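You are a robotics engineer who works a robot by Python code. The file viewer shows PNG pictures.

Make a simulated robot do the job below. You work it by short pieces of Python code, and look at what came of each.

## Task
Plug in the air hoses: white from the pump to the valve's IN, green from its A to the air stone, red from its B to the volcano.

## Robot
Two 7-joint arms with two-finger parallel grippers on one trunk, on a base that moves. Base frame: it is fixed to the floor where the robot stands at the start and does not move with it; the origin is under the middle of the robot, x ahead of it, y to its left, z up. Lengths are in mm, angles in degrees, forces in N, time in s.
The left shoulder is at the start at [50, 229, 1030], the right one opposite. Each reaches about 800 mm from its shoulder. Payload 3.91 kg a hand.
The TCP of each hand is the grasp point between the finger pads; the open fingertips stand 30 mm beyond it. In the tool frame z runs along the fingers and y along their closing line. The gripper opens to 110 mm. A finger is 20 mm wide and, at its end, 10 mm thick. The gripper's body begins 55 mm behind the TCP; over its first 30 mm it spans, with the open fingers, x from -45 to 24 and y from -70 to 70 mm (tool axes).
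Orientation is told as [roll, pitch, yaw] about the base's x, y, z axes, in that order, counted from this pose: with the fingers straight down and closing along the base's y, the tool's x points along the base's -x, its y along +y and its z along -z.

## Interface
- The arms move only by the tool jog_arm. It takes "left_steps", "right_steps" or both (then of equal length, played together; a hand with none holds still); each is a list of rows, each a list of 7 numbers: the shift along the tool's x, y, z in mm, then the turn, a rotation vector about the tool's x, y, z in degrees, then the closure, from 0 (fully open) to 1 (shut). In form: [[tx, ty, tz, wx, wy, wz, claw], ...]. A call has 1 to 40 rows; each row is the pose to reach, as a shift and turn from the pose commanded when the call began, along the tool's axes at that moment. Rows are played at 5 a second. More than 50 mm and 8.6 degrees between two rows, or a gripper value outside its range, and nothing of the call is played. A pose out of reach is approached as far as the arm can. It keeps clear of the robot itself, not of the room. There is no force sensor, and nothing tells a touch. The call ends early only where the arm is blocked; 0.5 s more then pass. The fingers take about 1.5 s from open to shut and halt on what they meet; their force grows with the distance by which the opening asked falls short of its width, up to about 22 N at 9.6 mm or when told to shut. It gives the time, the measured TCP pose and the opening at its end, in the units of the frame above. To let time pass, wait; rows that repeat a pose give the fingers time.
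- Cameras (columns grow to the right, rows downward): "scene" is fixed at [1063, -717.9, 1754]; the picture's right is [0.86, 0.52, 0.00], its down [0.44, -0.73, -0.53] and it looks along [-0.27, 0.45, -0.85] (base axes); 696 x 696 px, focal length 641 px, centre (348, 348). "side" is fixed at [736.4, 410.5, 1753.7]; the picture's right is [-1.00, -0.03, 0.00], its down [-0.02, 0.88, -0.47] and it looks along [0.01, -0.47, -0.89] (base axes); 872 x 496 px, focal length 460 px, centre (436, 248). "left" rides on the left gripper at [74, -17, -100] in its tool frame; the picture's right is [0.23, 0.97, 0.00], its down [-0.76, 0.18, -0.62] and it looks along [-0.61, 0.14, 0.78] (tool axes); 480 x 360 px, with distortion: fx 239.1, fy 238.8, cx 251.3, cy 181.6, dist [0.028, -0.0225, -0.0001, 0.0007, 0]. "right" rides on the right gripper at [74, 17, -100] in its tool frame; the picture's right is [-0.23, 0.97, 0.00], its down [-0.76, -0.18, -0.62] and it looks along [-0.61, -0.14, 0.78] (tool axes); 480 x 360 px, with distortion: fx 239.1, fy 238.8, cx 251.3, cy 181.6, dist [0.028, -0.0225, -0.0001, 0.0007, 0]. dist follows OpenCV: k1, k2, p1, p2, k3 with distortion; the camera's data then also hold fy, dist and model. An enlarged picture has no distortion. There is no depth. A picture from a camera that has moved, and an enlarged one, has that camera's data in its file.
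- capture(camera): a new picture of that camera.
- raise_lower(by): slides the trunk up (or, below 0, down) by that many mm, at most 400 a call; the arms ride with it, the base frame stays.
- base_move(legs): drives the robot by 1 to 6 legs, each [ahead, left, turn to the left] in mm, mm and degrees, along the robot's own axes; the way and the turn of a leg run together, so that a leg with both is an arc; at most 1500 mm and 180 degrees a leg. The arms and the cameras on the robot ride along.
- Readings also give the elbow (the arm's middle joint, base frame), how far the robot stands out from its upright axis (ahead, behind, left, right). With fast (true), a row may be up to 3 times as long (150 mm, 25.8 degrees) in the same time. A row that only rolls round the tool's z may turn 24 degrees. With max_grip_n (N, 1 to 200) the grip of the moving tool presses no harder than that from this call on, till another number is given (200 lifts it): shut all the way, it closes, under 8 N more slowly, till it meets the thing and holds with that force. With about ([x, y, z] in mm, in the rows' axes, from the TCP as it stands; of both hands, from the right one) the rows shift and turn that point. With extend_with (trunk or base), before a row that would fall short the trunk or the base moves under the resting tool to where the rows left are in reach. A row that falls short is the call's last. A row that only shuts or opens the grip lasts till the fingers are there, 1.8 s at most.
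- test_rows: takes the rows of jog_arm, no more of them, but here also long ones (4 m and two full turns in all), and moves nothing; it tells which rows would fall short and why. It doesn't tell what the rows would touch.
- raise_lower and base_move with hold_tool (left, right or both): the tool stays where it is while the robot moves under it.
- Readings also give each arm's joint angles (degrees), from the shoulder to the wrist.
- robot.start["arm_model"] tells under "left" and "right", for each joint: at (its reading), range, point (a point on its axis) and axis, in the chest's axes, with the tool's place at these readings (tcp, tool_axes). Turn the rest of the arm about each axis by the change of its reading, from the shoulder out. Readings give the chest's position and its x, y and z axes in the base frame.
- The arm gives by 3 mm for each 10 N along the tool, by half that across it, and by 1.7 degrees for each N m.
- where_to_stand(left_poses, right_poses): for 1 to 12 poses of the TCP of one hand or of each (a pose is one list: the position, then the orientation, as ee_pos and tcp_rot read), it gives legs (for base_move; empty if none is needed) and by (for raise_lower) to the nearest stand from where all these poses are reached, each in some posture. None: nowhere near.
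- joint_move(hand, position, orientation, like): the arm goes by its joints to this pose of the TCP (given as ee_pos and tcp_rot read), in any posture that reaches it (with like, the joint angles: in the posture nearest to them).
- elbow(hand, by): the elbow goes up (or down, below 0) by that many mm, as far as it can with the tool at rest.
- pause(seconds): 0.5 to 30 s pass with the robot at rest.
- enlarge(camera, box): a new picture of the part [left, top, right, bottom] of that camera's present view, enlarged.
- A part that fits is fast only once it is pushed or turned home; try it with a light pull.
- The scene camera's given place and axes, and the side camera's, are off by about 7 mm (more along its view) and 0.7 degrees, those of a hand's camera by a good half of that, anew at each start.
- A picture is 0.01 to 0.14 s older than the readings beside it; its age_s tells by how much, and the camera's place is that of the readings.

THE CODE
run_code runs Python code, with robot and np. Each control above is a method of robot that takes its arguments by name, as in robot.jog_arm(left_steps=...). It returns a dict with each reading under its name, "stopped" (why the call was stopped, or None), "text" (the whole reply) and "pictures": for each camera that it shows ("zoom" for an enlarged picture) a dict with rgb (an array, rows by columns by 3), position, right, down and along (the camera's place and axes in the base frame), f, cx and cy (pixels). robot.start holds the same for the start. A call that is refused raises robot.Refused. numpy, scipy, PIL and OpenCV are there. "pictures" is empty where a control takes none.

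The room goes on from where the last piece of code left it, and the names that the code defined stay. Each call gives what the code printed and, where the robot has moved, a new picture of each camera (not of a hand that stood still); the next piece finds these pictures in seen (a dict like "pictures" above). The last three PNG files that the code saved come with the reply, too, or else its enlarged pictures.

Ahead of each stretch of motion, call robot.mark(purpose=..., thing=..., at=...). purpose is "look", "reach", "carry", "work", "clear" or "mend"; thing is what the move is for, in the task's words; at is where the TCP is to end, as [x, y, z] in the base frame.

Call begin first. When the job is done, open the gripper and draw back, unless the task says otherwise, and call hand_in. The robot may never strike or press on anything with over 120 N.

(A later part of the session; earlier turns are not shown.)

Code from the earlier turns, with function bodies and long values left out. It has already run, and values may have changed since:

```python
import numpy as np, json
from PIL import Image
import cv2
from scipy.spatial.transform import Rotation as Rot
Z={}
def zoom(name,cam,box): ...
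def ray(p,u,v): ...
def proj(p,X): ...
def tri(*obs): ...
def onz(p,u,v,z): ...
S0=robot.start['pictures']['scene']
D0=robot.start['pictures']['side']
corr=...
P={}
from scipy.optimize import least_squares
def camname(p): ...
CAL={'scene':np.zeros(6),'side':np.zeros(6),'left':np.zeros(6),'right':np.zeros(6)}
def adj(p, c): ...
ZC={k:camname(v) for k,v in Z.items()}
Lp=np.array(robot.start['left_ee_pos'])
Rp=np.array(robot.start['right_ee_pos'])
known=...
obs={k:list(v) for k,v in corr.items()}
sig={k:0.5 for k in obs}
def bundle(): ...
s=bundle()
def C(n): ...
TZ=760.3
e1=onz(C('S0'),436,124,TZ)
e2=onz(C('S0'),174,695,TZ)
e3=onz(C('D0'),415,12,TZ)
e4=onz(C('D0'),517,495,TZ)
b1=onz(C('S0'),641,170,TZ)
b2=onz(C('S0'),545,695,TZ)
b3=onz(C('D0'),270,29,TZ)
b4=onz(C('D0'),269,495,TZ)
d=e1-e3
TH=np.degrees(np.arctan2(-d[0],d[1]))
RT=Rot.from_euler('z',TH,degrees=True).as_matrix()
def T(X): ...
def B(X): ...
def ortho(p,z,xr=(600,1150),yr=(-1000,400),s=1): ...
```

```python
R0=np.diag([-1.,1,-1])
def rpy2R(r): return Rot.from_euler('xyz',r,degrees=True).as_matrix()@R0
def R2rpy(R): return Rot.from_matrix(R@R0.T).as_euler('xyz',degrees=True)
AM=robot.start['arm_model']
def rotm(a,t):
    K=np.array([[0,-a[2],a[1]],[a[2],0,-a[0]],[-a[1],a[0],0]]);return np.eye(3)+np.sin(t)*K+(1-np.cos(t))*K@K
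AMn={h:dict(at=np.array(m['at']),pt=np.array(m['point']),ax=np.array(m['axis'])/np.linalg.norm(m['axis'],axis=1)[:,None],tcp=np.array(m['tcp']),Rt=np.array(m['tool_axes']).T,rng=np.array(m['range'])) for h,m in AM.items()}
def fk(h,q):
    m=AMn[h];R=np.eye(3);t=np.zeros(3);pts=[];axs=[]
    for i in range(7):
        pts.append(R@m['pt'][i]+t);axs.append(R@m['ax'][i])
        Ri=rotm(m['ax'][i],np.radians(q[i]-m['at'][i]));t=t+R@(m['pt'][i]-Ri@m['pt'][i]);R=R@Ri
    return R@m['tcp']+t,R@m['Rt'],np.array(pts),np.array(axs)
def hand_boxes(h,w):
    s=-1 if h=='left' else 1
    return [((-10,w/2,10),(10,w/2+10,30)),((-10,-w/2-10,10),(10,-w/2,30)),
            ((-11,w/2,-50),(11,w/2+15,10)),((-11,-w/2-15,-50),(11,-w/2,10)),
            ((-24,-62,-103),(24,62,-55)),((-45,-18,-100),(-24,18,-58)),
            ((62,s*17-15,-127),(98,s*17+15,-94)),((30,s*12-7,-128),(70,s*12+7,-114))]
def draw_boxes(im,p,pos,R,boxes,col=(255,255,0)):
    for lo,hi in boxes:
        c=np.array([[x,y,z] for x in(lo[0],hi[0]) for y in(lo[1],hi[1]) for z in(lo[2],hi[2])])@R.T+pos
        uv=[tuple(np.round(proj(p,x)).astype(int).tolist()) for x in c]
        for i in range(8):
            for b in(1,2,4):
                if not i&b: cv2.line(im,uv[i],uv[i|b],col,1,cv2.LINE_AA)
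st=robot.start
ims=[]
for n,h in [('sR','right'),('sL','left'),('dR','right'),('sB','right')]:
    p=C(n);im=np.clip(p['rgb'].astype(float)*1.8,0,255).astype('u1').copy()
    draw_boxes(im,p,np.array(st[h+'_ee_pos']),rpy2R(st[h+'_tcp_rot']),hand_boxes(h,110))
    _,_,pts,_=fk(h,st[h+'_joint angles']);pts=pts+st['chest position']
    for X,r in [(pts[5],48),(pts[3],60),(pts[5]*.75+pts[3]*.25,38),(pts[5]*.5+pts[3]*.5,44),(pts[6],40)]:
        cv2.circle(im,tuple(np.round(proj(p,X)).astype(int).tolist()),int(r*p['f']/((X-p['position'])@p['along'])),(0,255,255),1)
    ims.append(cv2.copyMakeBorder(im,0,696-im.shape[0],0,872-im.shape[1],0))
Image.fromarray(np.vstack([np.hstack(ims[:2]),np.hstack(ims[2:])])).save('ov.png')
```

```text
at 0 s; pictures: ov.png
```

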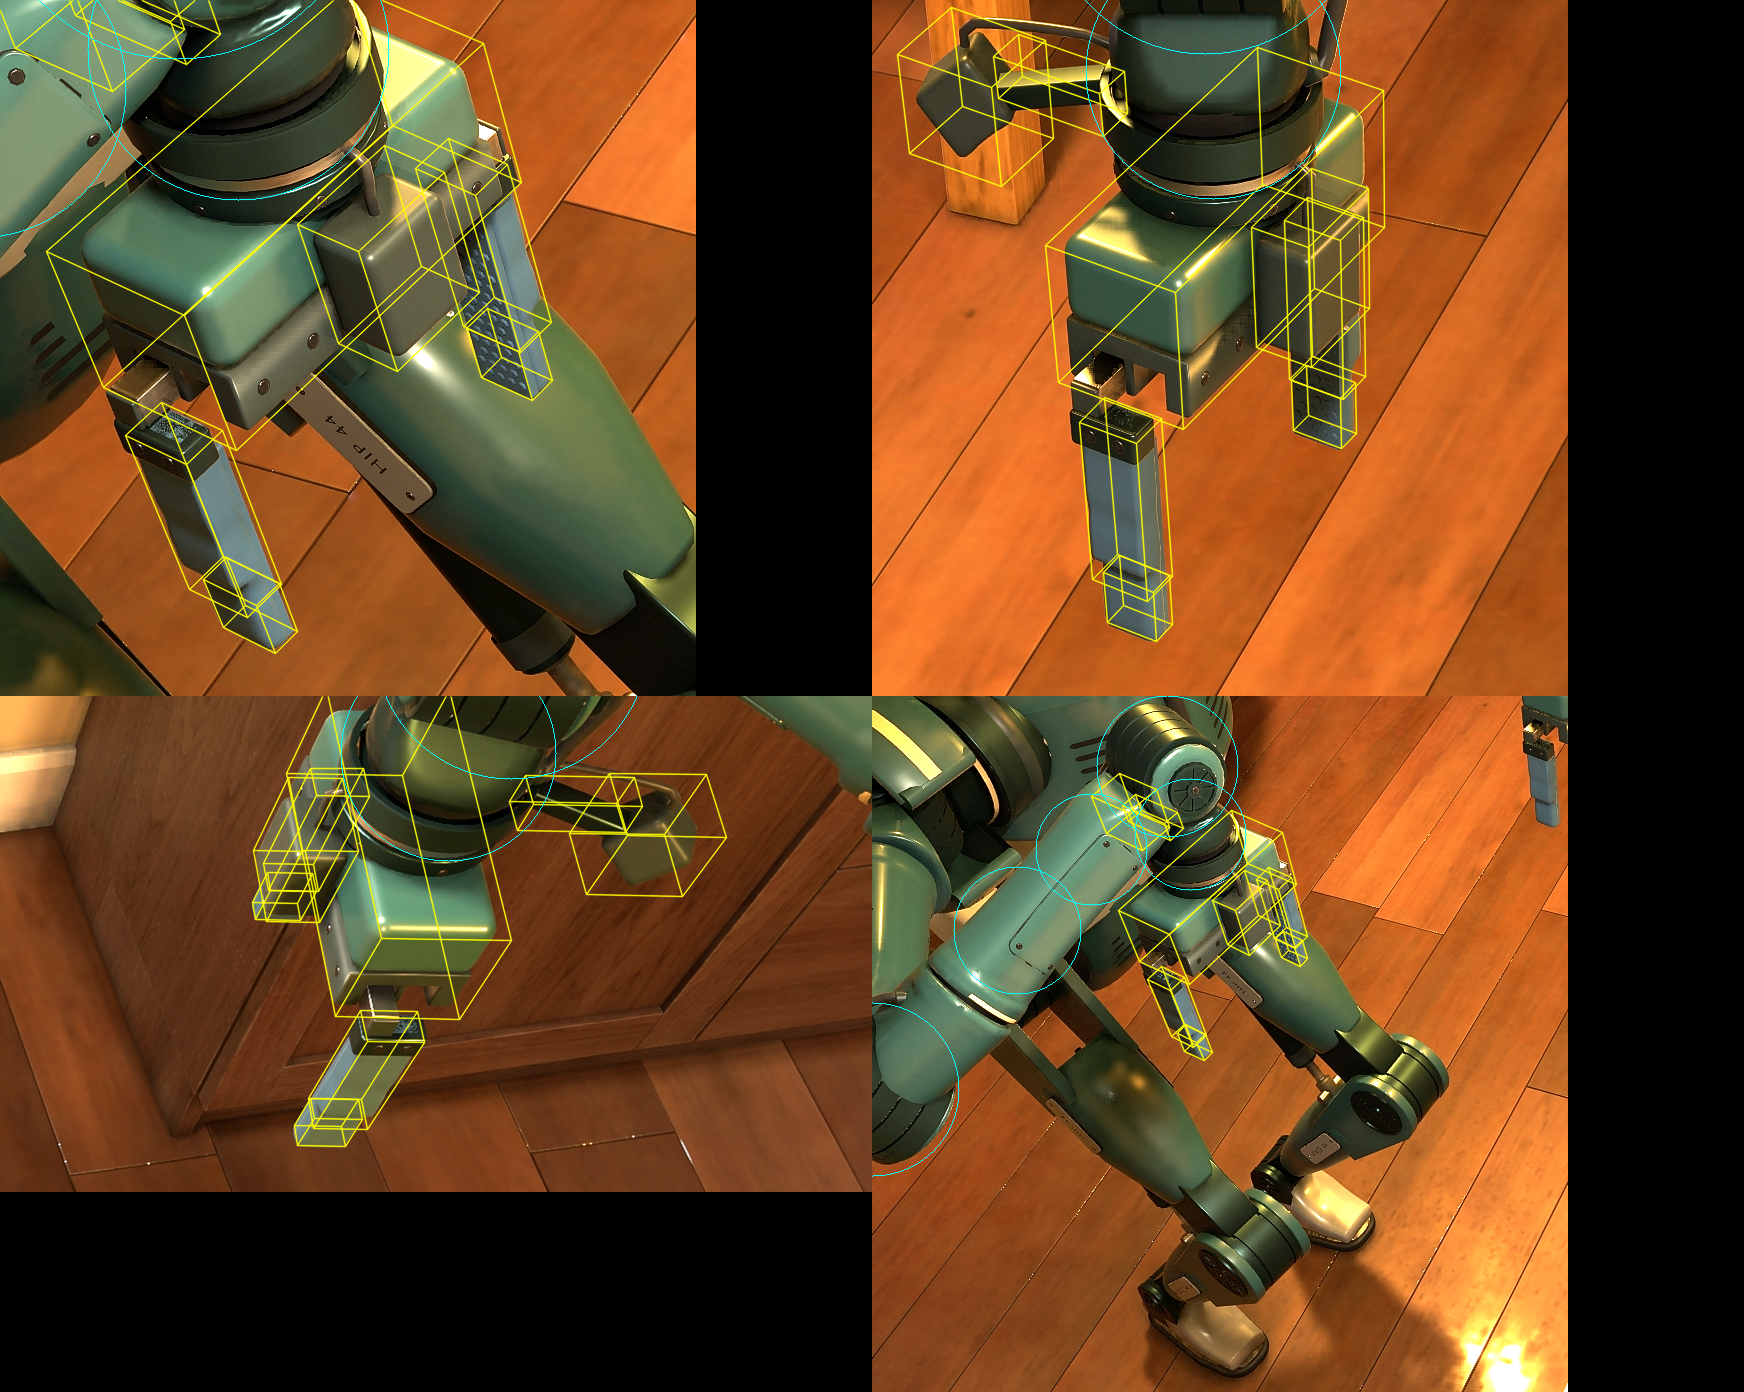

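```python
def hand_boxes(h,w):
    s=-1 if h=='left' else 1
    return [((-10,w/2,10),(10,w/2+10,30)),((-10,-w/2-10,10),(10,-w/2,30)),
            ((-11,w/2,-50),(11,w/2+15,10)),((-11,-w/2-15,-50),(11,-w/2,10)),
            ((-23,-59,-101),(23,59,-55)),((-45,-18,-100),(-23,18,-58)),
            ((64,s*17-14,-124),(94,s*17+14,-94)),((30,s*12-7,-128),(70,s*12+7,-114))]
def boxpts(lo,hi,st=9):
    g=[np.linspace(l,h,max(2,int(np.ceil((h-l)/st))+1)) for l,h in zip(lo,hi)]
    G=np.stack(np.meshgrid(*g,indexing='ij'),-1).reshape(-1,3)
    on=((G==np.array(lo))|(G==np.array(hi))).any(1); return G[on]
_hp={}
def handpts(h,w):
    k=(h,round(w))
    if k not in _hp:
        bs=hand_boxes(h,w);_hp[k]=(np.vstack([boxpts(*b) for b in bs[:4]]),np.vstack([boxpts(*b) for b in bs[4:]]))
    return _hp[k]
def sd_box(X,lo,hi):
    c=(np.array(lo)+hi)/2;e=(np.array(hi)-lo)/2;q=np.abs(X-c)-e
    return np.linalg.norm(np.maximum(q,0),axis=1)+np.minimum(q.max(1),0)
def sd_cyl(X,x,y,r,z1,z0=750):
    q=np.c_[np.hypot(X[:,0]-x,X[:,1]-y)-r,np.abs(X[:,2]-(z0+z1)/2)-(z1-z0)/2]
    return np.linalg.norm(np.maximum(q,0),axis=1)+np.minimum(q.max(1),0)
cu=np.array([872-720,0,1024-762.]);cL=np.linalg.norm(cu);cu/=cL;cn=np.array([-cu[2],0,cu[0]])
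def sd_card(X):
    Y=X-[720,0,762];return sd_box(np.c_[Y@cu,Y[:,1],Y@cn],(0,-409,-4),(cL+2,14,1))
OBS={'table':lambda X:sd_box(X,(651,-1125,670),(1122,327,TZ)),'wall':lambda X:1128-X[:,0],'rwall':lambda X:X[:,1]+1135,'card':sd_card,
 'strut':lambda X:np.minimum(sd_box(X,(820,-328,760),(902,-322,900)),sd_box(X,(820,-78,760),(902,-72,900))),
 'pump':lambda X:np.minimum(sd_box(X,(998,-283,760),(1078,-170,818)),sd_cyl(X,1025.5,-254.6,10,828.7)),
 'filter':lambda X:np.minimum(sd_box(X,(983,-116,760),(1085,18,797)),sd_box(X,(1000,-102,760),(1070,-80,822))),
 'rod':lambda X:sd_cyl(X,1032.5,-30,8,953),
 'valve':lambda X:sd_box(X,(965,-448,760),(1008,-315,812.6)),
 'stone':lambda X:np.minimum(sd_cyl(X,981.6,-563.8,57,796),sd_cyl(X,981.6,-563.8,10,808.5)),
 'volc':lambda X:np.minimum.reduce([sd_cyl(X,824,-631,23,860),sd_cyl(X,824,-631,33,830),sd_cyl(X,824,-631,45,805),sd_cyl(X,824,-631,60,785),sd_cyl(X,778,-573.3,10,794.7)]),
 'glass':lambda X:sd_cyl(X,795,-474,28,878),'blue':lambda X:sd_cyl(X,713.5,-751.7,25,796),
 'rings':lambda X:np.minimum.reduce([sd_cyl(X,808,-755,25,796),sd_cyl(X,1055,-705,25,798),sd_cyl(X,965,-710,30,775)]),
 'tray':lambda X:sd_box(X,(715,-990,760),(825,-845,790))}
def clear_pts(X,r=0,skip=()):
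    best=(1e9,None)
    for k,f in OBS.items():
        if k in skip: continue
        d=float((f(X)-r).min())
        if d<best[0]: best=(round(d,1),k)
    return best
def clear_hand(h,p,R,w=30):
    F,Bd=handpts(h,w)
    sp=np.array([[0,0,z] for z in(-112,-135,-160,-190)])@R.T+p
    return clear_pts(F@R.T+p),min(clear_pts(Bd@R.T+p),clear_pts(sp,np.array([38,40,40,46])))
def armsph(pts):
    s,e,w=pts[1],pts[3],pts[5];t=np.linspace(0,1,12)[:,None]
    return np.vstack([w+(e-w)*t,e+(s-e)*t]),np.r_[np.interp(t[:,0],[0,.25,.5,.8,1],[40,36,43,48,60]),np.full(12,60)]
def ik(h,p,R,q0,el=None,it=60):
    m=AMn[h];q=np.array(q0,float)
    for i in range(it):
        t,Rt,pts,ax=fk(h,q)
        e=np.r_[p-t,200*Rot.from_matrix(R@Rt.T).as_rotvec()]
        J=np.vstack([np.cross(ax,t-pts).T,200*ax.T])
        Jp=J.T@np.linalg.inv(J@J.T+25*np.eye(6));dq=Jp@e
        ee=0
        if el is not None:
            n=np.linalg.svd(J)[2][-1]
            u=pts[5]-pts[1];u/=np.linalg.norm(u)
            Je=np.cross(ax[:3],pts[3]-pts[:3]).T@n[:3]
            r=pts[3]-pts[1];r-=u*(r@u);tang=np.cross(u,r)*(1 if h=='left' else -1)
            ee=np.radians((el-swivel(h,pts)+180)%360-180)
            g=Je@tang/(r@r)
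            if abs(g)>1e-3: dq+=n*np.clip(ee/g,-.2,.2)
        if np.linalg.norm(e)<.05 and abs(ee)<.002: break
        dq=np.degrees(dq);dq*=min(1,15/np.abs(dq).max())
        q=np.clip(q+dq,m['rng'][:,0],m['rng'][:,1])
    return q,np.linalg.norm(e)+abs(ee)*20
def swivel(h,pts):
    u=pts[5]-pts[1];u/=np.linalg.norm(u);r=pts[3]-pts[1];r-=u*(r@u)
    d=np.array([0,0,-1.]);d-=u*(d@u);d/=np.linalg.norm(d);o=np.cross(u,d)*(1 if h=='left' else -1)
    return np.degrees(np.arctan2(r@o,r@d))
for h in AMn: print(h,swivel(h,fk(h,st[h+'_joint angles'])[2]))
def nz(v): v=np.array(v,float);return v/np.linalg.norm(v)
def gpose(tip,a,n,phi,back=22.5):
    a=nz(a);n=nz(np.array(n,float)-a*(a@np.array(n,float)));s,c=np.sin(np.radians(phi)),np.cos(np.radians(phi))
    z=c*a-s*n;x=s*a+c*n;R=np.c_[x,np.cross(z,x),z]
    return np.array(tip,float)-back*a-30*z,R
def lean(az): return [np.cos(np.radians(az)),np.sin(np.radians(az)),0]
def rolln(r): return [-np.sin(np.radians(r)),0,np.cos(np.radians(r))]
def study(name,h,pose,chest,w=30,sw=(50,70,90,110,130)):
    p,R=pose;print(name,h,'hand',clear_hand(h,p,R,w))
    q=st[h+'_joint angles']
    for s_ in sw:
        q,e=ik(h,p-chest,R,q,s_,100);pts=fk(h,q)[2]+chest
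        print('   sw',s_,'err %.1f'%e,np.round(q).astype(int),'elbow',np.round(pts[3]).astype(int),clear_pts(*armsph(pts)))
PT={k:T(v) for k,v in P.items()}
DN=[0,0,-1]
def ins(k,az,phi): return gpose(PT[k]-[0,0,12.5],DN,lean(az),phi)
ch=np.array([480,-150,1270.])
study('w2','left',gpose(PT['w2tip']+[0,0,2],[0,1,0],rolln(10),43),ch)
study('w1','right',gpose(PT['w1tip']+[0,0,2],[0,-1,0],rolln(8),50),ch)
study('pump','left',ins('pump',95,43),ch,15)
study('IN','right',ins('IN',-100,50),ch,15)
study('g2','left',gpose(PT['g2tip']+[0,0,1],[0,1,0],rolln(0),50),ch)
```

```text
left 70.64162243218412
right 73.29749075114538
w2 left hand ((-2.4, 'table'), (12.0, 'card'))
   sw 50 err 35.3 [  27   26  -98  103   17 -115    4] elbow [ 658  199 1014] (88.0, 'card')
   sw 70 err 0.5 [  43   22 -117  103   36 -115   20] elbow [ 722  179 1048] (87.2, 'card')
   sw 90 err 0.0 [  56   13 -133  103   53 -104   32] elbow [ 775  136 1087] (78.6, 'card')
   sw 110 err 7.6 [  66    1 -147  103   66  -90   40] elbow [ 807   73 1129] (66.7, 'card')
   sw 130 err 164.2 [  83  -23 -147  108   89  -60   47] elbow [ 807  -52 1217] (119.2, 'card')
w1 right hand ((-0.6, 'table'), (14.9, 'card'))
   sw 50 err 19.9 [  30   23  -99  104 -157  115 -172] elbow [ 675 -480 1015] (94.3, 'card')
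   sw 70 err 0.0 [  45   18 -117  104 -140  111 -160] elbow [ 737 -458 1052] (78.0, 'card')
   sw 90 err 0.0 [  58    9 -133  104 -125   99 -148] elbow [ 786 -414 1097] (51.9, 'card')
   sw 110 err 0.0 [  69   -3 -146  104 -112   85 -141] elbow [ 812 -354 1141] (67.0, 'card')
   sw 130 err 125.3 [  83  -23 -147  107  -94   59 -135] elbow [ 807 -248 1220] (117.8, 'card')
pump left hand ((3.2, 'pump'), (37.9, 'rod'))
   sw 50 err 0.0 [ 50   0 -62  43  83 -52 -65] elbow [ 775   61 1080] (-23.5, 'card')
   sw 70 err 0.0 [ 57   2 -80  43 102 -45 -66] elbow [ 793   71 1104] (-7.1, 'card')
   sw 90 err 0.0 [ 64   2 -99  43 124 -38 -70] elbow [ 808   71 1132] (10.3, 'card')
   sw 110 err 0.0 [  71    0 -118   43  150  -33  -79] elbow [ 820   61 1160] (26.8, 'card')
   sw 130 err 40.6 [  76   -3 -133   42  164  -32  -90] elbow [ 826   46 1180] (36.3, 'card')
IN right hand ((2.3, 'valve'), (39.2, 'stone'))
   sw 50 err 334.1 [  28   31  -30   61  -89   69 -172] elbow [ 673 -530 1039] (64.7, 'card')
   sw 70 err 340.0 [  34   37  -46   61  -75   61 -172] elbow [ 685 -554 1065] (73.4, 'card')
   sw 90 err 348.2 [  36   39  -52   61  -71   59 -172] elbow [ 689 -560 1074] (75.6, 'card')
   sw 110 err 355.2 [  36   39  -52   61  -71   59 -172] elbow [ 689 -560 1074] (75.6, 'card')
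   sw 130 err 362.2 [  36   39  -52   61  -71   59 -172] elbow [ 689 -560 1074] (75.6, 'card')
g2 left hand ((2.0, 'table'), (39.5, 'rod'))
   sw 50 err 0.0 [  33   18  -54   64    6 -100  -54] elbow [ 705  162 1027] (12.3, 'card')
   sw 70 err 0.0 [ 43  23 -75  64  24 -97 -43] elbow [ 735  182 1061] (19.5, 'card')
   sw 90 err 0.0 [ 55  24 -96  64  42 -91 -34] elbow [ 767  186 1100] (21.6, 'card')
   sw 110 err 0.0 [  66   21 -118   64   58  -83  -27] elbow [ 796  172 1139] (18.2, 'card')
   sw 130 err 0.0 [  74   14 -137   64   74  -73  -23] elbow [ 818  143 1173] (10.0, 'card')
at 0 s; pictures: none, as the robot has not moved
```

```python
Q0={'left':np.array(st['left_joint angles']),'right':np.array([89.2,47.3,-61,117.7,103.6,-115,73.3])}
print(fk('right',Q0['right'])[:2])
def study(name,h,pose,chest,w=30,sw=(50,70,90,110)):
    p,R=pose;print(name,h,chest,'hand',clear_hand(h,p,R,w))
    q=Q0[h]
    for s_ in sw:
        q,e=ik(h,p-chest,R,q,s_,100);pts=fk(h,q)[2]+chest
        print('   sw',s_,'err %.1f'%e,np.round(q).astype(int),'elbow',np.round(pts[3]).astype(int),clear_pts(*armsph(pts)))
for ch in ([540,-150,1270],[540,-60,1270],[540,-250,1270]):
  ch=np.array(ch,float)
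  study('pump','left',ins('pump',85,43),ch,15,(70,90,110))
  study('IN','right',ins('IN',-100,50),ch,15,(70,90))
  study('g2','left',gpose(PT['g2tip']+[0,0,1],[0,1,0],rolln(0),50),ch,30,(70,90))
ch=np.array([540,-150,1270.])
study('pump35','left',ins('pump',85,35),ch,15)
for ch in ([500,-450,1270],[500,-600,1270]):
  ch=np.array(ch,float)
  study('A','right',ins('A',-105,45),ch,15,(50,70,90))
  study('stone','left',ins('stone',180,48),ch,15,(50,70,90))
  study('B','right',ins('B',-135,45),ch,15,(50,70,90))
  study('volc','left',ins('volc',160,45),ch,15,(50,70,90))
```

```text
(array([ 369.43, -191.83,  -51.49]), array([[-1., -0.,  0.],
       [-0.,  1.,  0.],
       [-0.,  0., -1.]]))
pump left [ 540. -150. 1270.] hand ((3.2, 'pump'), (34.5, 'wall'))
   sw 70 err 0.0 [ 55   8 -82  57  99 -48 -65] elbow [ 845  104 1094] (9.4, 'card')
   sw 90 err 0.0 [  64    8 -101   57  120  -39  -70] elbow [ 867  104 1132] (36.2, 'card')
   sw 110 err 0.0 [  73    5 -119   57  147  -32  -81] elbow [ 884   88 1170] (41.2, 'rod')
IN right [ 540. -150. 1270.] hand ((2.3, 'valve'), (39.2, 'stone'))
   sw 70 err 0.0 [ 23  45 -44  78 104 -56 -84] elbow [ 694 -588 1065] (84.2, 'card')
   sw 90 err 0.0 [ 39  52 -72  78 124 -44 -91] elbow [ 725 -610 1113] (89.0, 'card')
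g2 left [ 540. -150. 1270.] hand ((2.0, 'table'), (39.5, 'rod'))
   sw 70 err 0.0 [  38   30  -76   80   24 -102  -36] elbow [ 765  217 1054] (31.9, 'card')
   sw 90 err 0.0 [ 53  31 -99  80  41 -95 -25] elbow [ 808  220 1099] (35.1, 'card')
pump left [ 540.  -60. 1270.] hand ((3.2, 'pump'), (34.5, 'wall'))
   sw 70 err 0.0 [ 58  -9 -86  37 105 -46 -69] elbow [ 846   98 1109] (15.7, 'card')
   sw 90 err 0.0 [  64  -10 -104   37  127  -40  -73] elbow [ 859   96 1132] (32.2, 'card')
   sw 110 err 0.0 [  70  -12 -122   37  152  -36  -81] elbow [ 867   86 1156] (40.5, 'rod')
IN right [ 540.  -60. 1270.] hand ((2.3, 'valve'), (39.2, 'stone'))
   sw 70 err 0.0 [ 21  47 -33  68 107 -67 -96] elbow [ 683 -508 1071] (57.1, 'card')
   sw 90 err 0.0 [  33   55  -60   68  127  -57 -102] elbow [ 704 -532 1114] (65.5, 'card')
g2 left [ 540.  -60. 1270.] hand ((2.0, 'table'), (39.5, 'rod'))
   sw 70 err 0.0 [  45   18  -86   73   32 -105  -27] elbow [ 803  244 1056] (42.9, 'card')
   sw 90 err 0.0 [  57   16 -106   73   49  -97  -18] elbow [ 841  238 1100] (43.9, 'card')
pump left [ 540. -250. 1270.] hand ((3.2, 'pump'), (34.5, 'wall'))
   sw 70 err 0.0 [ 50  23 -74  67  98 -53 -71] elbow [ 819   81 1087] (-6.4, 'card')
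   sw 90 err 0.0 [ 62  24 -96  67 118 -43 -75] elbow [ 847   85 1132] (27.1, 'card')
   sw 110 err 0.0 [  73   21 -117   67  144  -34  -87] elbow [ 871   72 1177] (41.9, 'rod')
IN right [ 540. -250. 1270.] hand ((2.3, 'valve'), (39.2, 'stone'))
   sw 70 err 0.0 [ 32  40 -60  83  98 -43 -70] elbow [ 730 -664 1063] (98.1, 'card')
   sw 90 err 0.0 [ 48  44 -87  83 119 -31 -77] elbow [ 769 -678 1113] (99.6, 'card')
g2 left [ 540. -250. 1270.] hand ((2.0, 'table'), (39.5, 'rod'))
   sw 70 err 0.0 [ 28  39 -59  81  16 -96 -49] elbow [ 717  162 1053] (12.2, 'card')
   sw 90 err 0.0 [ 44  43 -86  81  32 -90 -37] elbow [ 758  177 1099] (18.4, 'card')
pump35 left [ 540. -150. 1270.] hand ((4.4, 'pump'), (35.5, 'wall'))
   sw 50 err 0.0 [ 48   3 -64  58  72 -62 -57] elbow [ 825   80 1067] (-15.7, 'card')
   sw 70 err 0.0 [ 57   6 -82  58  89 -52 -55] elbow [ 851   93 1102] (16.7, 'card')
   sw 90 err 0.0 [  66    6 -101   58  107  -42  -57] elbow [ 873   91 1142] (46.9, 'card')
   sw 110 err 0.0 [  75    3 -119   58  131  -34  -64] elbow [ 888   76 1182] (51.5, 'wall')
A right [ 500. -450. 1270.] hand ((3.2, 'valve'), (48.1, 'stone'))
   sw 50 err 0.0 [ 37  15 -62  73  67 -44 -40] elbow [ 740 -745 1033] (101.6, 'volc')
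   sw 70 err 0.0 [ 49  19 -82  73  78 -33 -34] elbow [ 776 -762 1074] (108.5, 'card')
   sw 90 err 0.0 [  61   19 -102   73   92  -20  -31] elbow [ 810 -760 1121] (108.5, 'card')
stone left [ 500. -450. 1270.] hand ((2.6, 'stone'), (3.7, 'volc'))
   sw 50 err 0.0 [ 39  -7 -87  67  -9 -74  90] elbow [ 744 -281 1035] (24.9, 'card')
   sw 70 err 0.0 [  50   -8 -102   67    4  -75  101] elbow [ 781 -285 1072] (19.4, 'card')
   sw 90 err 0.0 [  61  -12 -117   67   17  -73  113] elbow [ 806 -303 1115] (20.1, 'card')
B right [ 500. -450. 1270.] hand ((3.0, 'valve'), (37.5, 'glass'))
   sw 50 err 0.0 [ 29  23 -65  91  22 -42  20] elbow [ 701 -782 1019] (81.6, 'glass')
   sw 70 err 0.0 [ 44  26 -86  91  20 -37  41] elbow [ 752 -799 1066] (81.6, 'glass')
   sw 90 err 0.0 [  60   25 -107   91   13  -32   66] elbow [ 797 -792 1120] (81.6, 'glass')
volc left [ 500. -450. 1270.] hand ((3.0, 'volc'), (19.9, 'glass'))
   sw 50 err 0.1 [  35    0 -111   96  -12  -85   95] elbow [ 724 -239 1013] (61.6, 'card')
   sw 70 err 0.0 [  48   -6 -124   96    0  -87  110] elbow [ 772 -273 1059] (43.1, 'card')
   sw 90 err 0.0 [  60  -16 -135   96   12  -85  125] elbow [ 798 -319 1110] (52.1, 'card')
A right [ 500. -600. 1270.] hand ((3.2, 'valve'), (48.1, 'stone'))
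   sw 50 err 0.0 [ 46  -9 -73  48  67 -35 -34] elbow [ 772 -763 1063] (108.5, 'card')
   sw 70 err 0.0 [ 54  -8 -91  48  81 -28 -29] elbow [ 796 -768 1091] (108.5, 'card')
   sw 90 err 0.0 [  62   -9 -108   48   99  -19  -29] elbow [ 814 -762 1121] (108.5, 'card')
stone left [ 500. -600. 1270.] hand ((2.6, 'stone'), (3.7, 'volc'))
   sw 50 err 0.0 [ 31  19 -77  93 -13 -71  81] elbow [ 708 -289 1015] (35.4, 'card')
   sw 70 err 0.0 [ 46  20 -96  93  -4 -73  97] elbow [ 763 -284 1061] (24.2, 'card')
   sw 90 err 0.0 [  60   16 -114   93    5  -73  112] elbow [ 809 -302 1113] (18.4, 'card')
B right [ 500. -600. 1270.] hand ((3.0, 'valve'), (37.5, 'glass'))
   sw 50 err 0.0 [ 40   0 -79  70  14 -42  37] elbow [ 753 -808 1036] (81.6, 'glass')
   sw 70 err 0.0 [ 52   0 -96  70  18 -39  54] elbow [ 792 -810 1076] (81.6, 'glass')
   sw 90 err 0.0 [  63   -3 -112   70   19  -35   73] elbow [ 820 -797 1121] (81.6, 'glass')
volc left [ 500. -600. 1270.] hand ((3.0, 'volc'), (19.9, 'glass'))
   sw 50 err 0.0 [  32   30 -109  117  -24  -78   93] elbow [ 693 -234 1030] (97.3, 'card')
   sw 70 err 0.0 [  49   22 -127  117  -16  -84  109] elbow [ 762 -271 1067] (55.2, 'card')
   sw 90 err 0.0 [  61   10 -141  117   -7  -88  126] elbow [ 812 -329 1108] (41.4, 'card')
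at 0 s; pictures: none, as the robot has not moved
```

```python
import time
CUR=dict(st)
def upd(r,show=True):
    global CUR
    CUR=r
    if show: status()
    return r
def pose(h): return T(CUR[h+'_ee_pos']),RT.T@rpy2R(CUR[h+'_tcp_rot'])
def chest(): return T(CUR['chest position']),RT.T@np.array(CUR['chest axes']).T
def status():
    r=CUR;print('t',r['clock'],'stopped',r['stopped'],'chest',chest()[0],'head',r['robot x, y, heading'],'out',r['stands out'])
    cp,cR=chest()
    for h in('left','right'):
        p,R=pose(h);q=r[h+'_joint angles'];pts=fk(h,q)[2]
        print(' ',h,p,'rpy',r[h+'_tcp_rot'],'w',r[h+'_width'],'q',np.round(q).astype(int),'sw %.0f'%swivel(h,pts),'arm',clear_pts(*armsph(pts@cR.T+cp)),'hand',clear_hand(h,p,R,r[h+'_width']))
robot.mark(purpose='reach',thing='white hose',at=[440,199,1196])
r=upd(robot.raise_lower(by=240));print(r['text'])
```

```text
t 3.6 stopped None chest [   0.52    0.62 1270.4 ] head [-1.0, -2.3, 0.0] out [487.0, 295.0, 498.0, 514.0]
  left [ 468.52  117.39 1195.2 ] rpy [0.0, 0.0, 0.0] w 109.8 q [  85   43  -62  104   92 -115   61] sw 71 arm (509.3, 'card') hand ((421.6, 'card'), (434.8, 'card'))
  right [ 328.28 -256.42 1218.5 ] rpy [0.1, -0.1, 0.0] w 109.8 q [  89   47  -61  118  -77  115 -107] sw 73 arm (588.6, 'rwall') hand ((523.6, 'table'), (555.1, 'card'))
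clock: 3.6
left_ee_pos: [439.6, 200.1, 1195.2]
left_tcp_rot: [0.0, 0.0, 0.0]
left_width: 109.8
left_joint angles: [84.9, 42.7, -61.8, 103.8, 92.3, -114.9, 60.6]
left_elbow: [290.3, 424.4, 1257.6]
right_ee_pos: [369.2, -192.9, 1218.5]
right_tcp_rot: [0.1, -0.1, 0.0]
right_width: 109.8
right_joint angles: [88.8, 47.3, -60.8, 117.8, -76.6, 115.2, -106.7]
right_elbow: [274.2, -442.3, 1274.9]
trunk travel left (down, up): [-490.0, 13.0]
robot x, y, heading: [-1.0, -2.3, 0.0]
stands out: [487.0, 295.0, 498.0, 514.0]
chest position: [0.4, 0.7, 1270.4]
chest axes: [[1.0, 0.0, -0.0001], [0.0, 1.0, 0.0], [0.0001, 0.0, 1.0]]
at 4 s; pictures: scene, right, left, side
```

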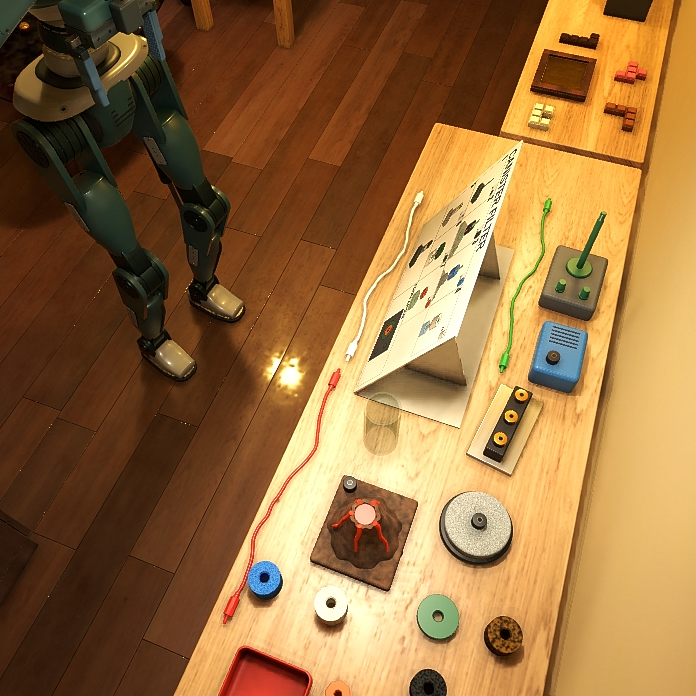

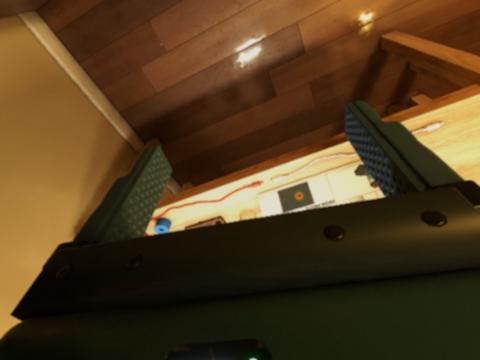

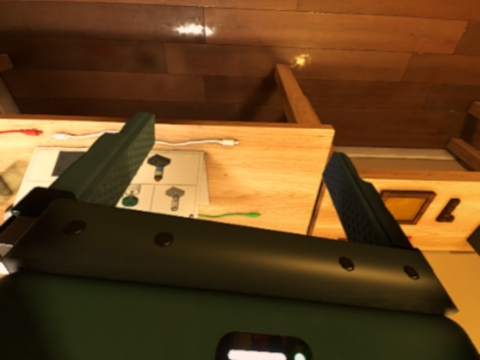

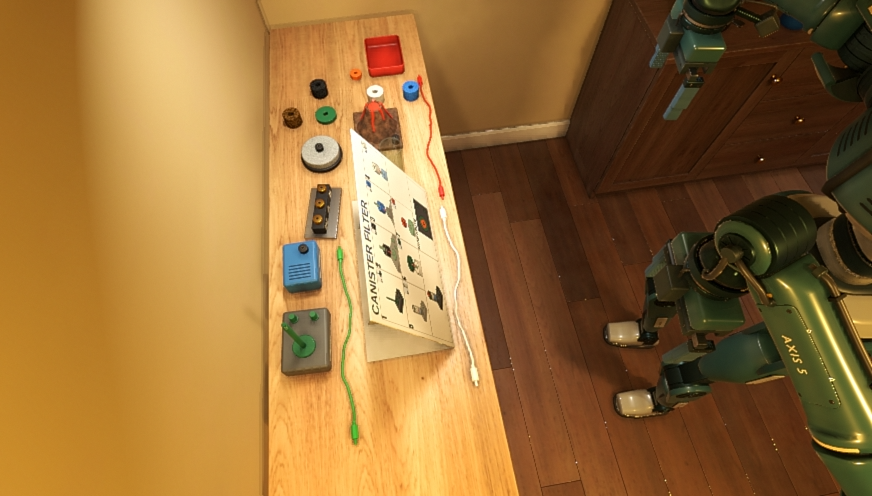

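```python
def zoom(name,cam,box):
    z=robot.enlarge(camera=cam,box=[int(round(b)) for b in box])['pictures']['zoom']; Z[name]=z; ZC[name]=cam; return z
def grid(n,planes):
    p=C(n);im=np.clip(p['rgb'].astype(float)*1.9,0,255).astype('u1').copy()
    for pts,col in planes:
        uv=np.array([proj(p,x) for x in pts]).round().astype(np.int32);cv2.polylines(im,[uv],False,col,1,cv2.LINE_AA)
    return im
zoom('sB2','scene',[0,0,300,300]);zoom('dB2','side',[572,180,872,440]);zoom('dB3','side',[600,0,872,220])
pl=[]
for x,col in [(0,(255,0,0)),(50,(255,255,0)),(100,(0,255,255))]:
    for y in(-110,110): pl.append(([[x,y,z] for z in(450,680,760)],col))
    for z in (680,760): pl.append(([[x,-110,z],[x,110,z]],col))
a=grid('sB2',pl);b=grid('dB2',pl)
Image.fromarray(np.hstack([a,cv2.copyMakeBorder(b,0,696-b.shape[0],0,0,0)])).save('body.png')
```

```text
at 4 s; pictures: body.png
```

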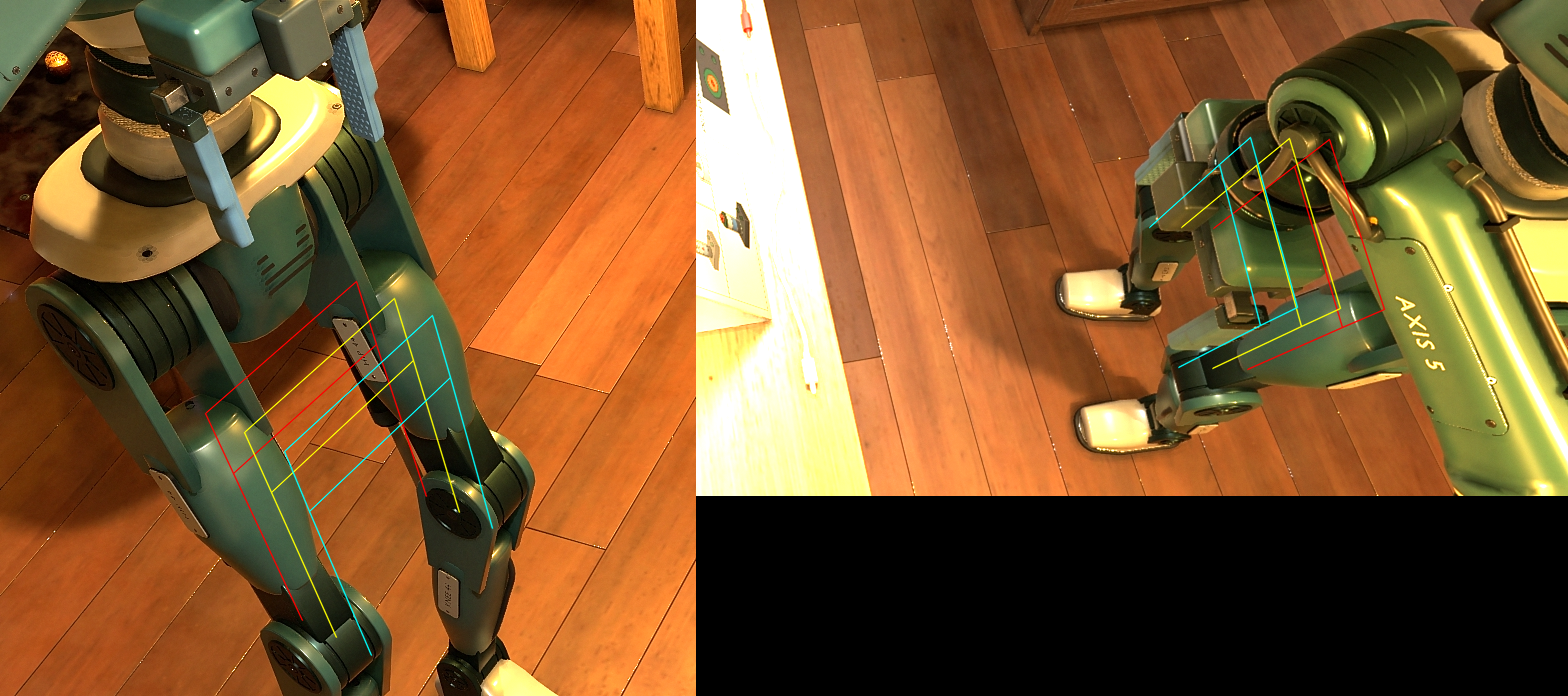

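```python
def yawa(a,deg): return Rot.from_euler('z',deg,degrees=True).apply(a)
gw2=gpose(PT['w2tip']+[0,0,4],yawa([0,1,0],-4),rolln(8),42)
gw1=gpose(PT['w1tip']+[0,0,3],yawa([0,-1,0],3),rolln(6),48)
for x in (300,380,460,540):
    ch=np.array([x,-130,1270.])
    study('w2','left',gw2,ch,28,(50,70,90))
    study('w1','right',gw1,ch,28,(50,70,90))
```

```text
w2 left [ 300. -130. 1270.] hand ((0.4, 'table'), (15.9, 'card'))
   sw 50 err 0.0 [  30   15  -74   77    3 -113  -31] elbow [ 508  160 1009] (93.6, 'card')
   sw 70 err 0.0 [  43   16  -93   77   23 -110  -18] elbow [ 555  167 1047] (93.6, 'card')
   sw 90 err 0.0 [  55   14 -112   77   42 -103   -7] elbow [ 597  154 1089] (93.6, 'card')
w1 right [ 300. -130. 1270.] hand ((1.1, 'table'), (15.6, 'card'))
   sw 50 err 0.0 [  30   17  -71   81    7 -111  -33] elbow [ 508 -431 1012] (94.7, 'card')
   sw 70 err 0.0 [  43   19  -91   81   27 -107  -20] elbow [ 556 -440 1052] (94.7, 'card')
   sw 90 err 0.0 [  57   16 -110   81   44  -99   -9] elbow [ 599 -429 1097] (94.7, 'card')
w2 left [ 380. -130. 1270.] hand ((0.4, 'table'), (15.9, 'card'))
   sw 50 err 21.5 [  27   20  -83   91    7 -115  -19] elbow [ 567  188 1006] (93.9, 'card')
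   sw 70 err 0.0 [  42   20 -102   91   28 -115   -4] elbow [ 625  185 1044] (93.6, 'card')
   sw 90 err 0.0 [  55   15 -120   91   46 -106    8] elbow [ 674  161 1088] (93.6, 'card')
w1 right [ 380. -130. 1270.] hand ((1.1, 'table'), (15.6, 'card'))
   sw 50 err 6.3 [  26   22  -80   94   11 -115  -21] elbow [ 564 -459 1009] (94.7, 'card')
   sw 70 err 0.0 [  42   23  -99   94   30 -111   -6] elbow [ 624 -460 1050] (94.7, 'card')
   sw 90 err 0.0 [  57   18 -118   94   47 -102    6] elbow [ 675 -437 1096] (94.7, 'card')
w2 left [ 460. -130. 1270.] hand ((0.4, 'table'), (15.9, 'card'))
   sw 50 err 40.2 [  28   23  -97  100   17 -115   -2] elbow [ 648  199 1010] (94.6, 'card')
   sw 70 err 5.7 [  43   19 -116  100   37 -115   14] elbow [ 710  180 1046] (93.6, 'card')
   sw 90 err 0.0 [  56   10 -132  100   53 -105   25] elbow [ 758  139 1088] (89.5, 'card')
w1 right [ 460. -130. 1270.] hand ((1.1, 'table'), (15.6, 'card'))
   sw 50 err 21.5 [  27   25  -94  104   17 -115   -5] elbow [ 642 -474 1013] (95.0, 'card')
   sw 70 err 0.0 [  44   22 -113  104   36 -112   11] elbow [ 707 -458 1051] (94.7, 'card')
   sw 90 err 0.0 [  57   14 -130  104   52 -101   23] elbow [ 760 -419 1095] (72.3, 'card')
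w2 left [ 540. -130. 1270.] hand ((0.4, 'table'), (15.9, 'card'))
   sw 50 err 34.2 [  34   18 -117  105   32 -115   22] elbow [ 751  180 1017] (78.9, 'card')
   sw 70 err 0.0 [  47   10 -132  105   49 -112   35] elbow [ 804  139 1049] (57.4, 'card')
   sw 90 err 0.0 [  57   -2 -146  105   64  -98   44] elbow [ 840   79 1087] (28.7, 'card')
w1 right [ 540. -130. 1270.] hand ((1.1, 'table'), (15.6, 'card'))
   sw 50 err 16.6 [  34   22 -114  109   29 -115   19] elbow [ 746 -460 1021] (57.9, 'card')
   sw 70 err 0.0 [  48   14 -130  109   46 -108   32] elbow [ 806 -420 1055] (12.5, 'card')
   sw 90 err 0.0 [  59    2 -144  109   59  -95   43] elbow [ 846 -360 1095] (13.1, 'card')
at 4 s; pictures: none, as the robot has not moved
```

```python
gw2=gpose(PT['w2tip']+[0,0,2.5],yawa([0,1,0],-2),rolln(5),42)
gw1=gpose(PT['w1tip']+[0,0,1.5],yawa([0,-1,0],1),rolln(4),48)
ch=np.array([330,-130,1270.])
study('w2','left',gw2,ch,26,(70,));study('w1','right',gw1,ch,26,(70,))
prel=gw1[0]-[330,-130,0]+[-20,-50,140]
q,e=ik('right',prel-[0,0,1270],gw1[1],Q0['right'],75,200);print(prel,q,e)
robot.mark(purpose='reach',thing='white hose',at=prel.tolist())
try:
    r=upd(robot.joint_move(hand='right',position=prel.tolist(),orientation=R2rpy(gw1[1]).tolist(),like=q.tolist()));print(r['text'])
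except robot.Refused as ex: print('refused',ex)
```

```text
w2 left [ 330. -130. 1270.] hand ((0.2, 'table'), (8.5, 'card'))
   sw 70 err 0.0 [  42   17  -95   80   28 -112  -15] elbow [ 583  171 1046] (81.1, 'card')
w1 right [ 330. -130. 1270.] hand ((0.5, 'table'), (9.4, 'card'))
   sw 70 err 0.0 [  43   20  -93   84   30 -109  -16] elbow [ 582 -445 1050] (84.2, 'card')
[ 336.02 -231.43  931.32] [  54.99   35.87  -90.62  115.52   44.09 -115.    -10.53] 46.08561152094668
t 9.2 stopped None chest [   0.14   -0.33 1268.7 ] head [-1.0, -2.3, 0.0] out [486.0, 295.0, 498.0, 449.0]
  left [ 470.81  117.17 1196.6 ] rpy [0.0, 0.0, 0.0] w 109.8 q [  85   43  -62  104   92 -115   61] sw 71 arm (510.3, 'card') hand ((420.3, 'card'), (433.5, 'card'))
  right [ 288.59 -288.18  931.6 ] rpy [-5.5, 41.7, 87.5] w 109.8 q [  73   33 -112  116   59 -112    1] sw 95 arm (430.4, 'table') hand ((332.7, 'table'), (359.1, 'table'))
clock: 9.2
left_ee_pos: [441.9, 200.3, 1196.6]
left_tcp_rot: [0.0, 0.0, 0.0]
left_width: 109.8
left_joint angles: [85.2, 42.7, -61.7, 103.7, 92.5, -115.1, 60.7]
left_elbow: [290.3, 424.4, 1257.6]
right_ee_pos: [335.9, -231.3, 931.6]
right_tcp_rot: [-5.5, 41.7, 87.5]
right_width: 109.8
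right_joint angles: [73.4, 33.1, -111.7, 115.7, 58.6, -111.6, 0.6]
right_elbow: [306.3, -381.9, 1184.5]
trunk travel left (down, up): [-490.0, 13.0]
robot x, y, heading: [-1.0, -2.3, 0.0]
stands out: [486.0, 295.0, 498.0, 449.0]
chest position: [0.2, -0.3, 1268.7]
chest axes: [[1.0, 0.0, 0.0], [0.0, 1.0, 0.0], [0.0, 0.0, 1.0]]
at 9 s; pictures: scene, right, side
```

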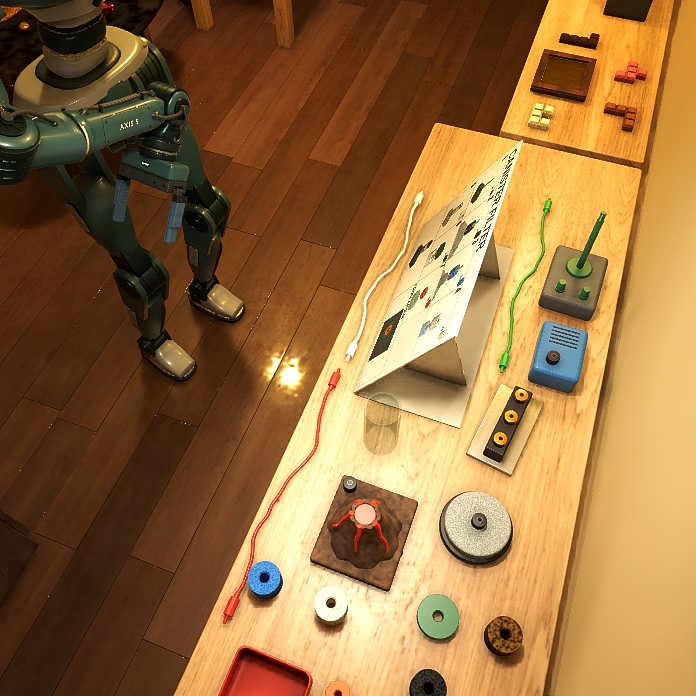

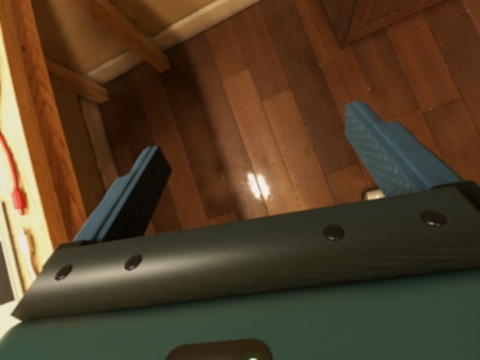

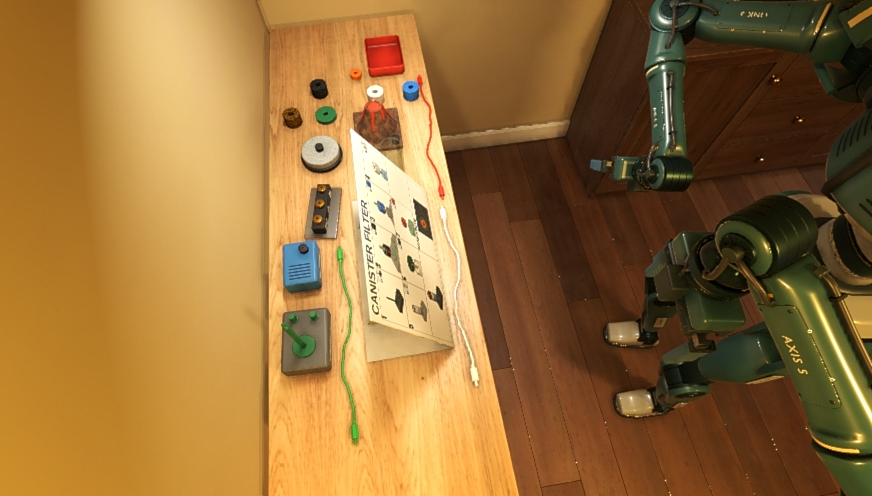

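```python
def leg_to(Xt,Yt,head=None,arc=True):
    x,y,h=CUR['robot x, y, heading'];c=np.array(CUR['chest position'])
    head=TH if head is None else head
    d=B([Xt,Yt,0])-[c[0],c[1],0];dh=head-h
    v=Rot.from_euler('z',-(h+(dh/2 if arc else 0)),degrees=True).apply(d)
    return [float(v[0]),float(v[1]),float(dh)]
lg=leg_to(330,-130);print(lg)
robot.mark(purpose='reach',thing='white hose',at=B(prel+[330,-130,0]).tolist())
r=upd(robot.base_move(legs=[lg]));print(r['text'])
```

```text
[340.25906371412214, -99.21557671977384, 10.407991072952598]
t 11.8 stopped None chest [ 333.94 -130.37 1268.3 ] head [352.5, -64.8, 10.6] out [487.0, 295.0, 498.0, 450.0]
  left [ 773.18   71.19 1195.9 ] rpy [0.0, -0.1, 10.6] w 109.8 q [  85   43  -62  104   92 -115   61] sw 71 arm (314.7, 'wall') hand ((165.5, 'card'), (237.2, 'card'))
  right [ 671.37 -358.59  931.6 ] rpy [-5.6, 41.6, 98.2] w 109.8 q [  73   33 -112  116   59 -112    1] sw 95 arm (168.7, 'card') hand ((55.9, 'card'), (93.2, 'card'))
clock: 11.8
left_ee_pos: [747.6, 209.7, 1195.9]
left_tcp_rot: [0.0, -0.1, 10.6]
left_width: 109.8
left_joint angles: [85.2, 42.7, -61.7, 103.7, 92.5, -115.1, 60.7]
left_elbow: [558.5, 402.9, 1258.3]
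right_ee_pos: [725.1, -231.4, 931.6]
right_tcp_rot: [-5.6, 41.6, 98.2]
right_width: 109.8
right_joint angles: [73.4, 33.2, -111.7, 115.7, 58.6, -111.6, 0.6]
right_elbow: [722.9, -388.0, 1184.9]
trunk travel left (down, up): [-489.0, 14.0]
robot x, y, heading: [352.5, -64.8, 10.6]
stands out: [487.0, 295.0, 498.0, 450.0]
chest position: [352.0, -67.9, 1268.3]
chest axes: [[0.983, 0.1837, -0.0004], [-0.1837, 0.983, 0.0001], [0.0004, 0.0, 1.0]]
at 12 s; pictures: scene, right, left, side
```

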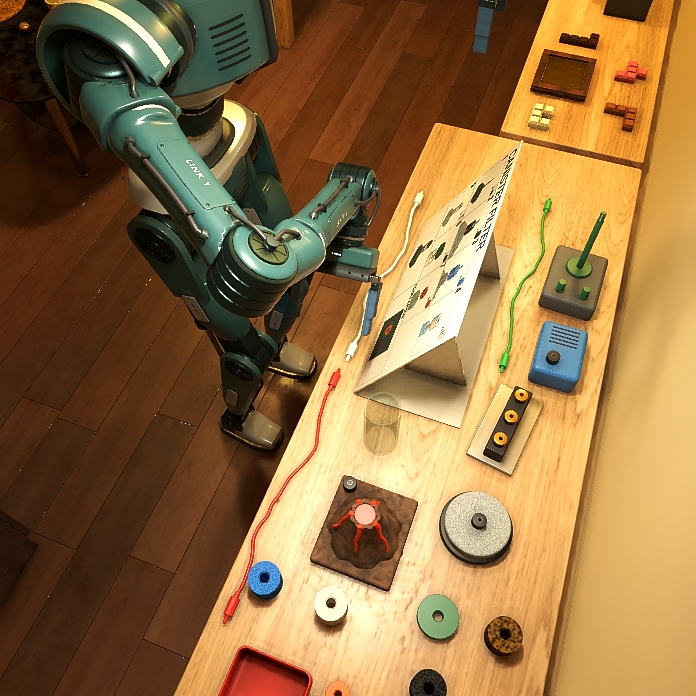

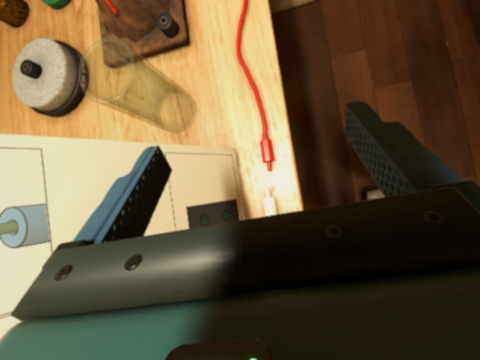

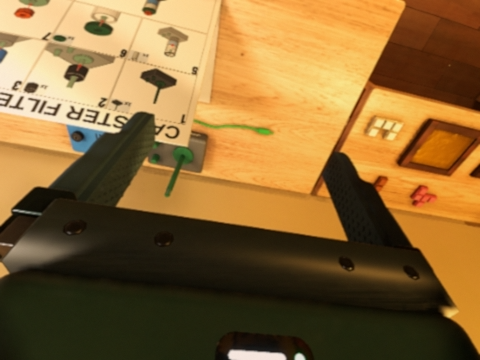

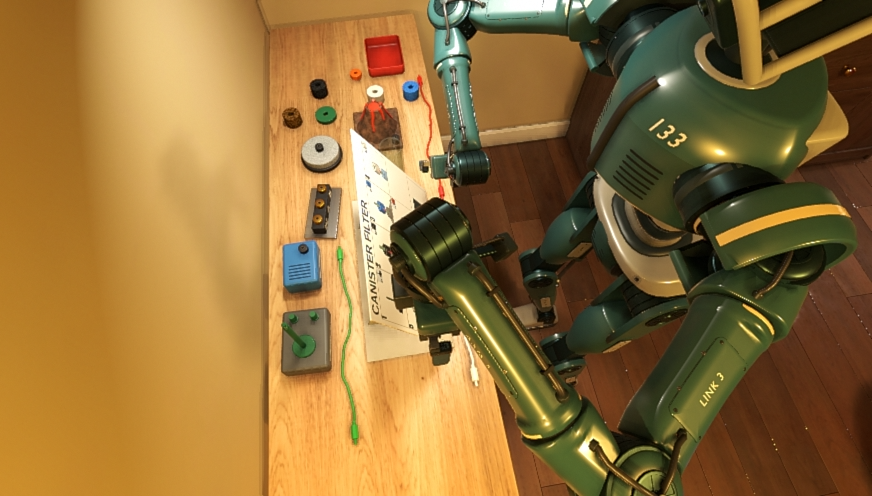

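```python
def mark_im(n,pts,gain=1.,r=6):
    p=C(n);im=np.clip(p['rgb'].astype(float)*gain,0,255).astype('u1').copy()
    for X in pts:
        u=proj(p,X)
        if np.all(np.abs(u)<5000): cv2.circle(im,tuple(np.round(u).astype(int).tolist()),r,(0,0,255),1,cv2.LINE_AA)
    return im
def zat(name,cam,X,half=60):
    # enlarge around base-frame point X, half = half-width in mm
    p=robot.capture(camera=cam)['pictures'][cam];u=proj(adj(p,CAL[cam]),X);d=(X-p['position'])@p['along']
    H,W=p['rgb'].shape[:2];hw=max(half*p['f']/d,W/12+1);hh=hw*H/W
    u[0]=np.clip(u[0],hw,W-hw);u[1]=np.clip(u[1],hh,H-hh)
    return zoom(name,cam,[u[0]-hw,u[1]-hh,u[0]+hw,u[1]+hh])
def sheet(ims,cols=2,name='sheet.png'):
    H=max(i.shape[0] for i in ims);W=max(i.shape[1] for i in ims)
    ims=[cv2.copyMakeBorder(i,0,H-i.shape[0],0,W-i.shape[1],0) for i in ims]
    while len(ims)%cols: ims.append(np.zeros_like(ims[0]))
    Image.fromarray(np.vstack([np.hstack(ims[i:i+cols]) for i in range(0,len(ims),cols)])).save(name)
zat('r1a','right',P['r1tip'],40);zat('r1b','right',P['volc'],40);zat('r1c','right',P['stone'],40)
zat('l1a','left',P['g2tip'],40);zat('l1b','left',P['pump'],40);zat('r1d','right',P['r1back'],10)
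ns=['r1a','r1b','r1c','l1a','l1b','r1d']
sheet([mark_im(n,P.values()) for n in ns],3)
for n,k in [('r1a','r1tip'),('r1a','w1tip'),('r1b','volc'),('r1c','stone'),('l1a','g2tip'),('l1a','g2back'),('l1b','pump')]: print(n,k,proj(C(n),P[k]),Z[n]['f'])
```

```text
r1a r1tip [240.98 178.4 ] 1401.6
r1a w1tip [221.56 273.32] 1401.6
r1b volc [240.86 144.16] 1387.1
r1c stone [171.99 182.34] 1335.8
l1a g2tip [238.93 179.63] 1403.0
l1a g2back [135.14 156.6 ] 1403.0
l1b pump [242.36 179.33] 1387.1
at 12 s; pictures: sheet.png
```

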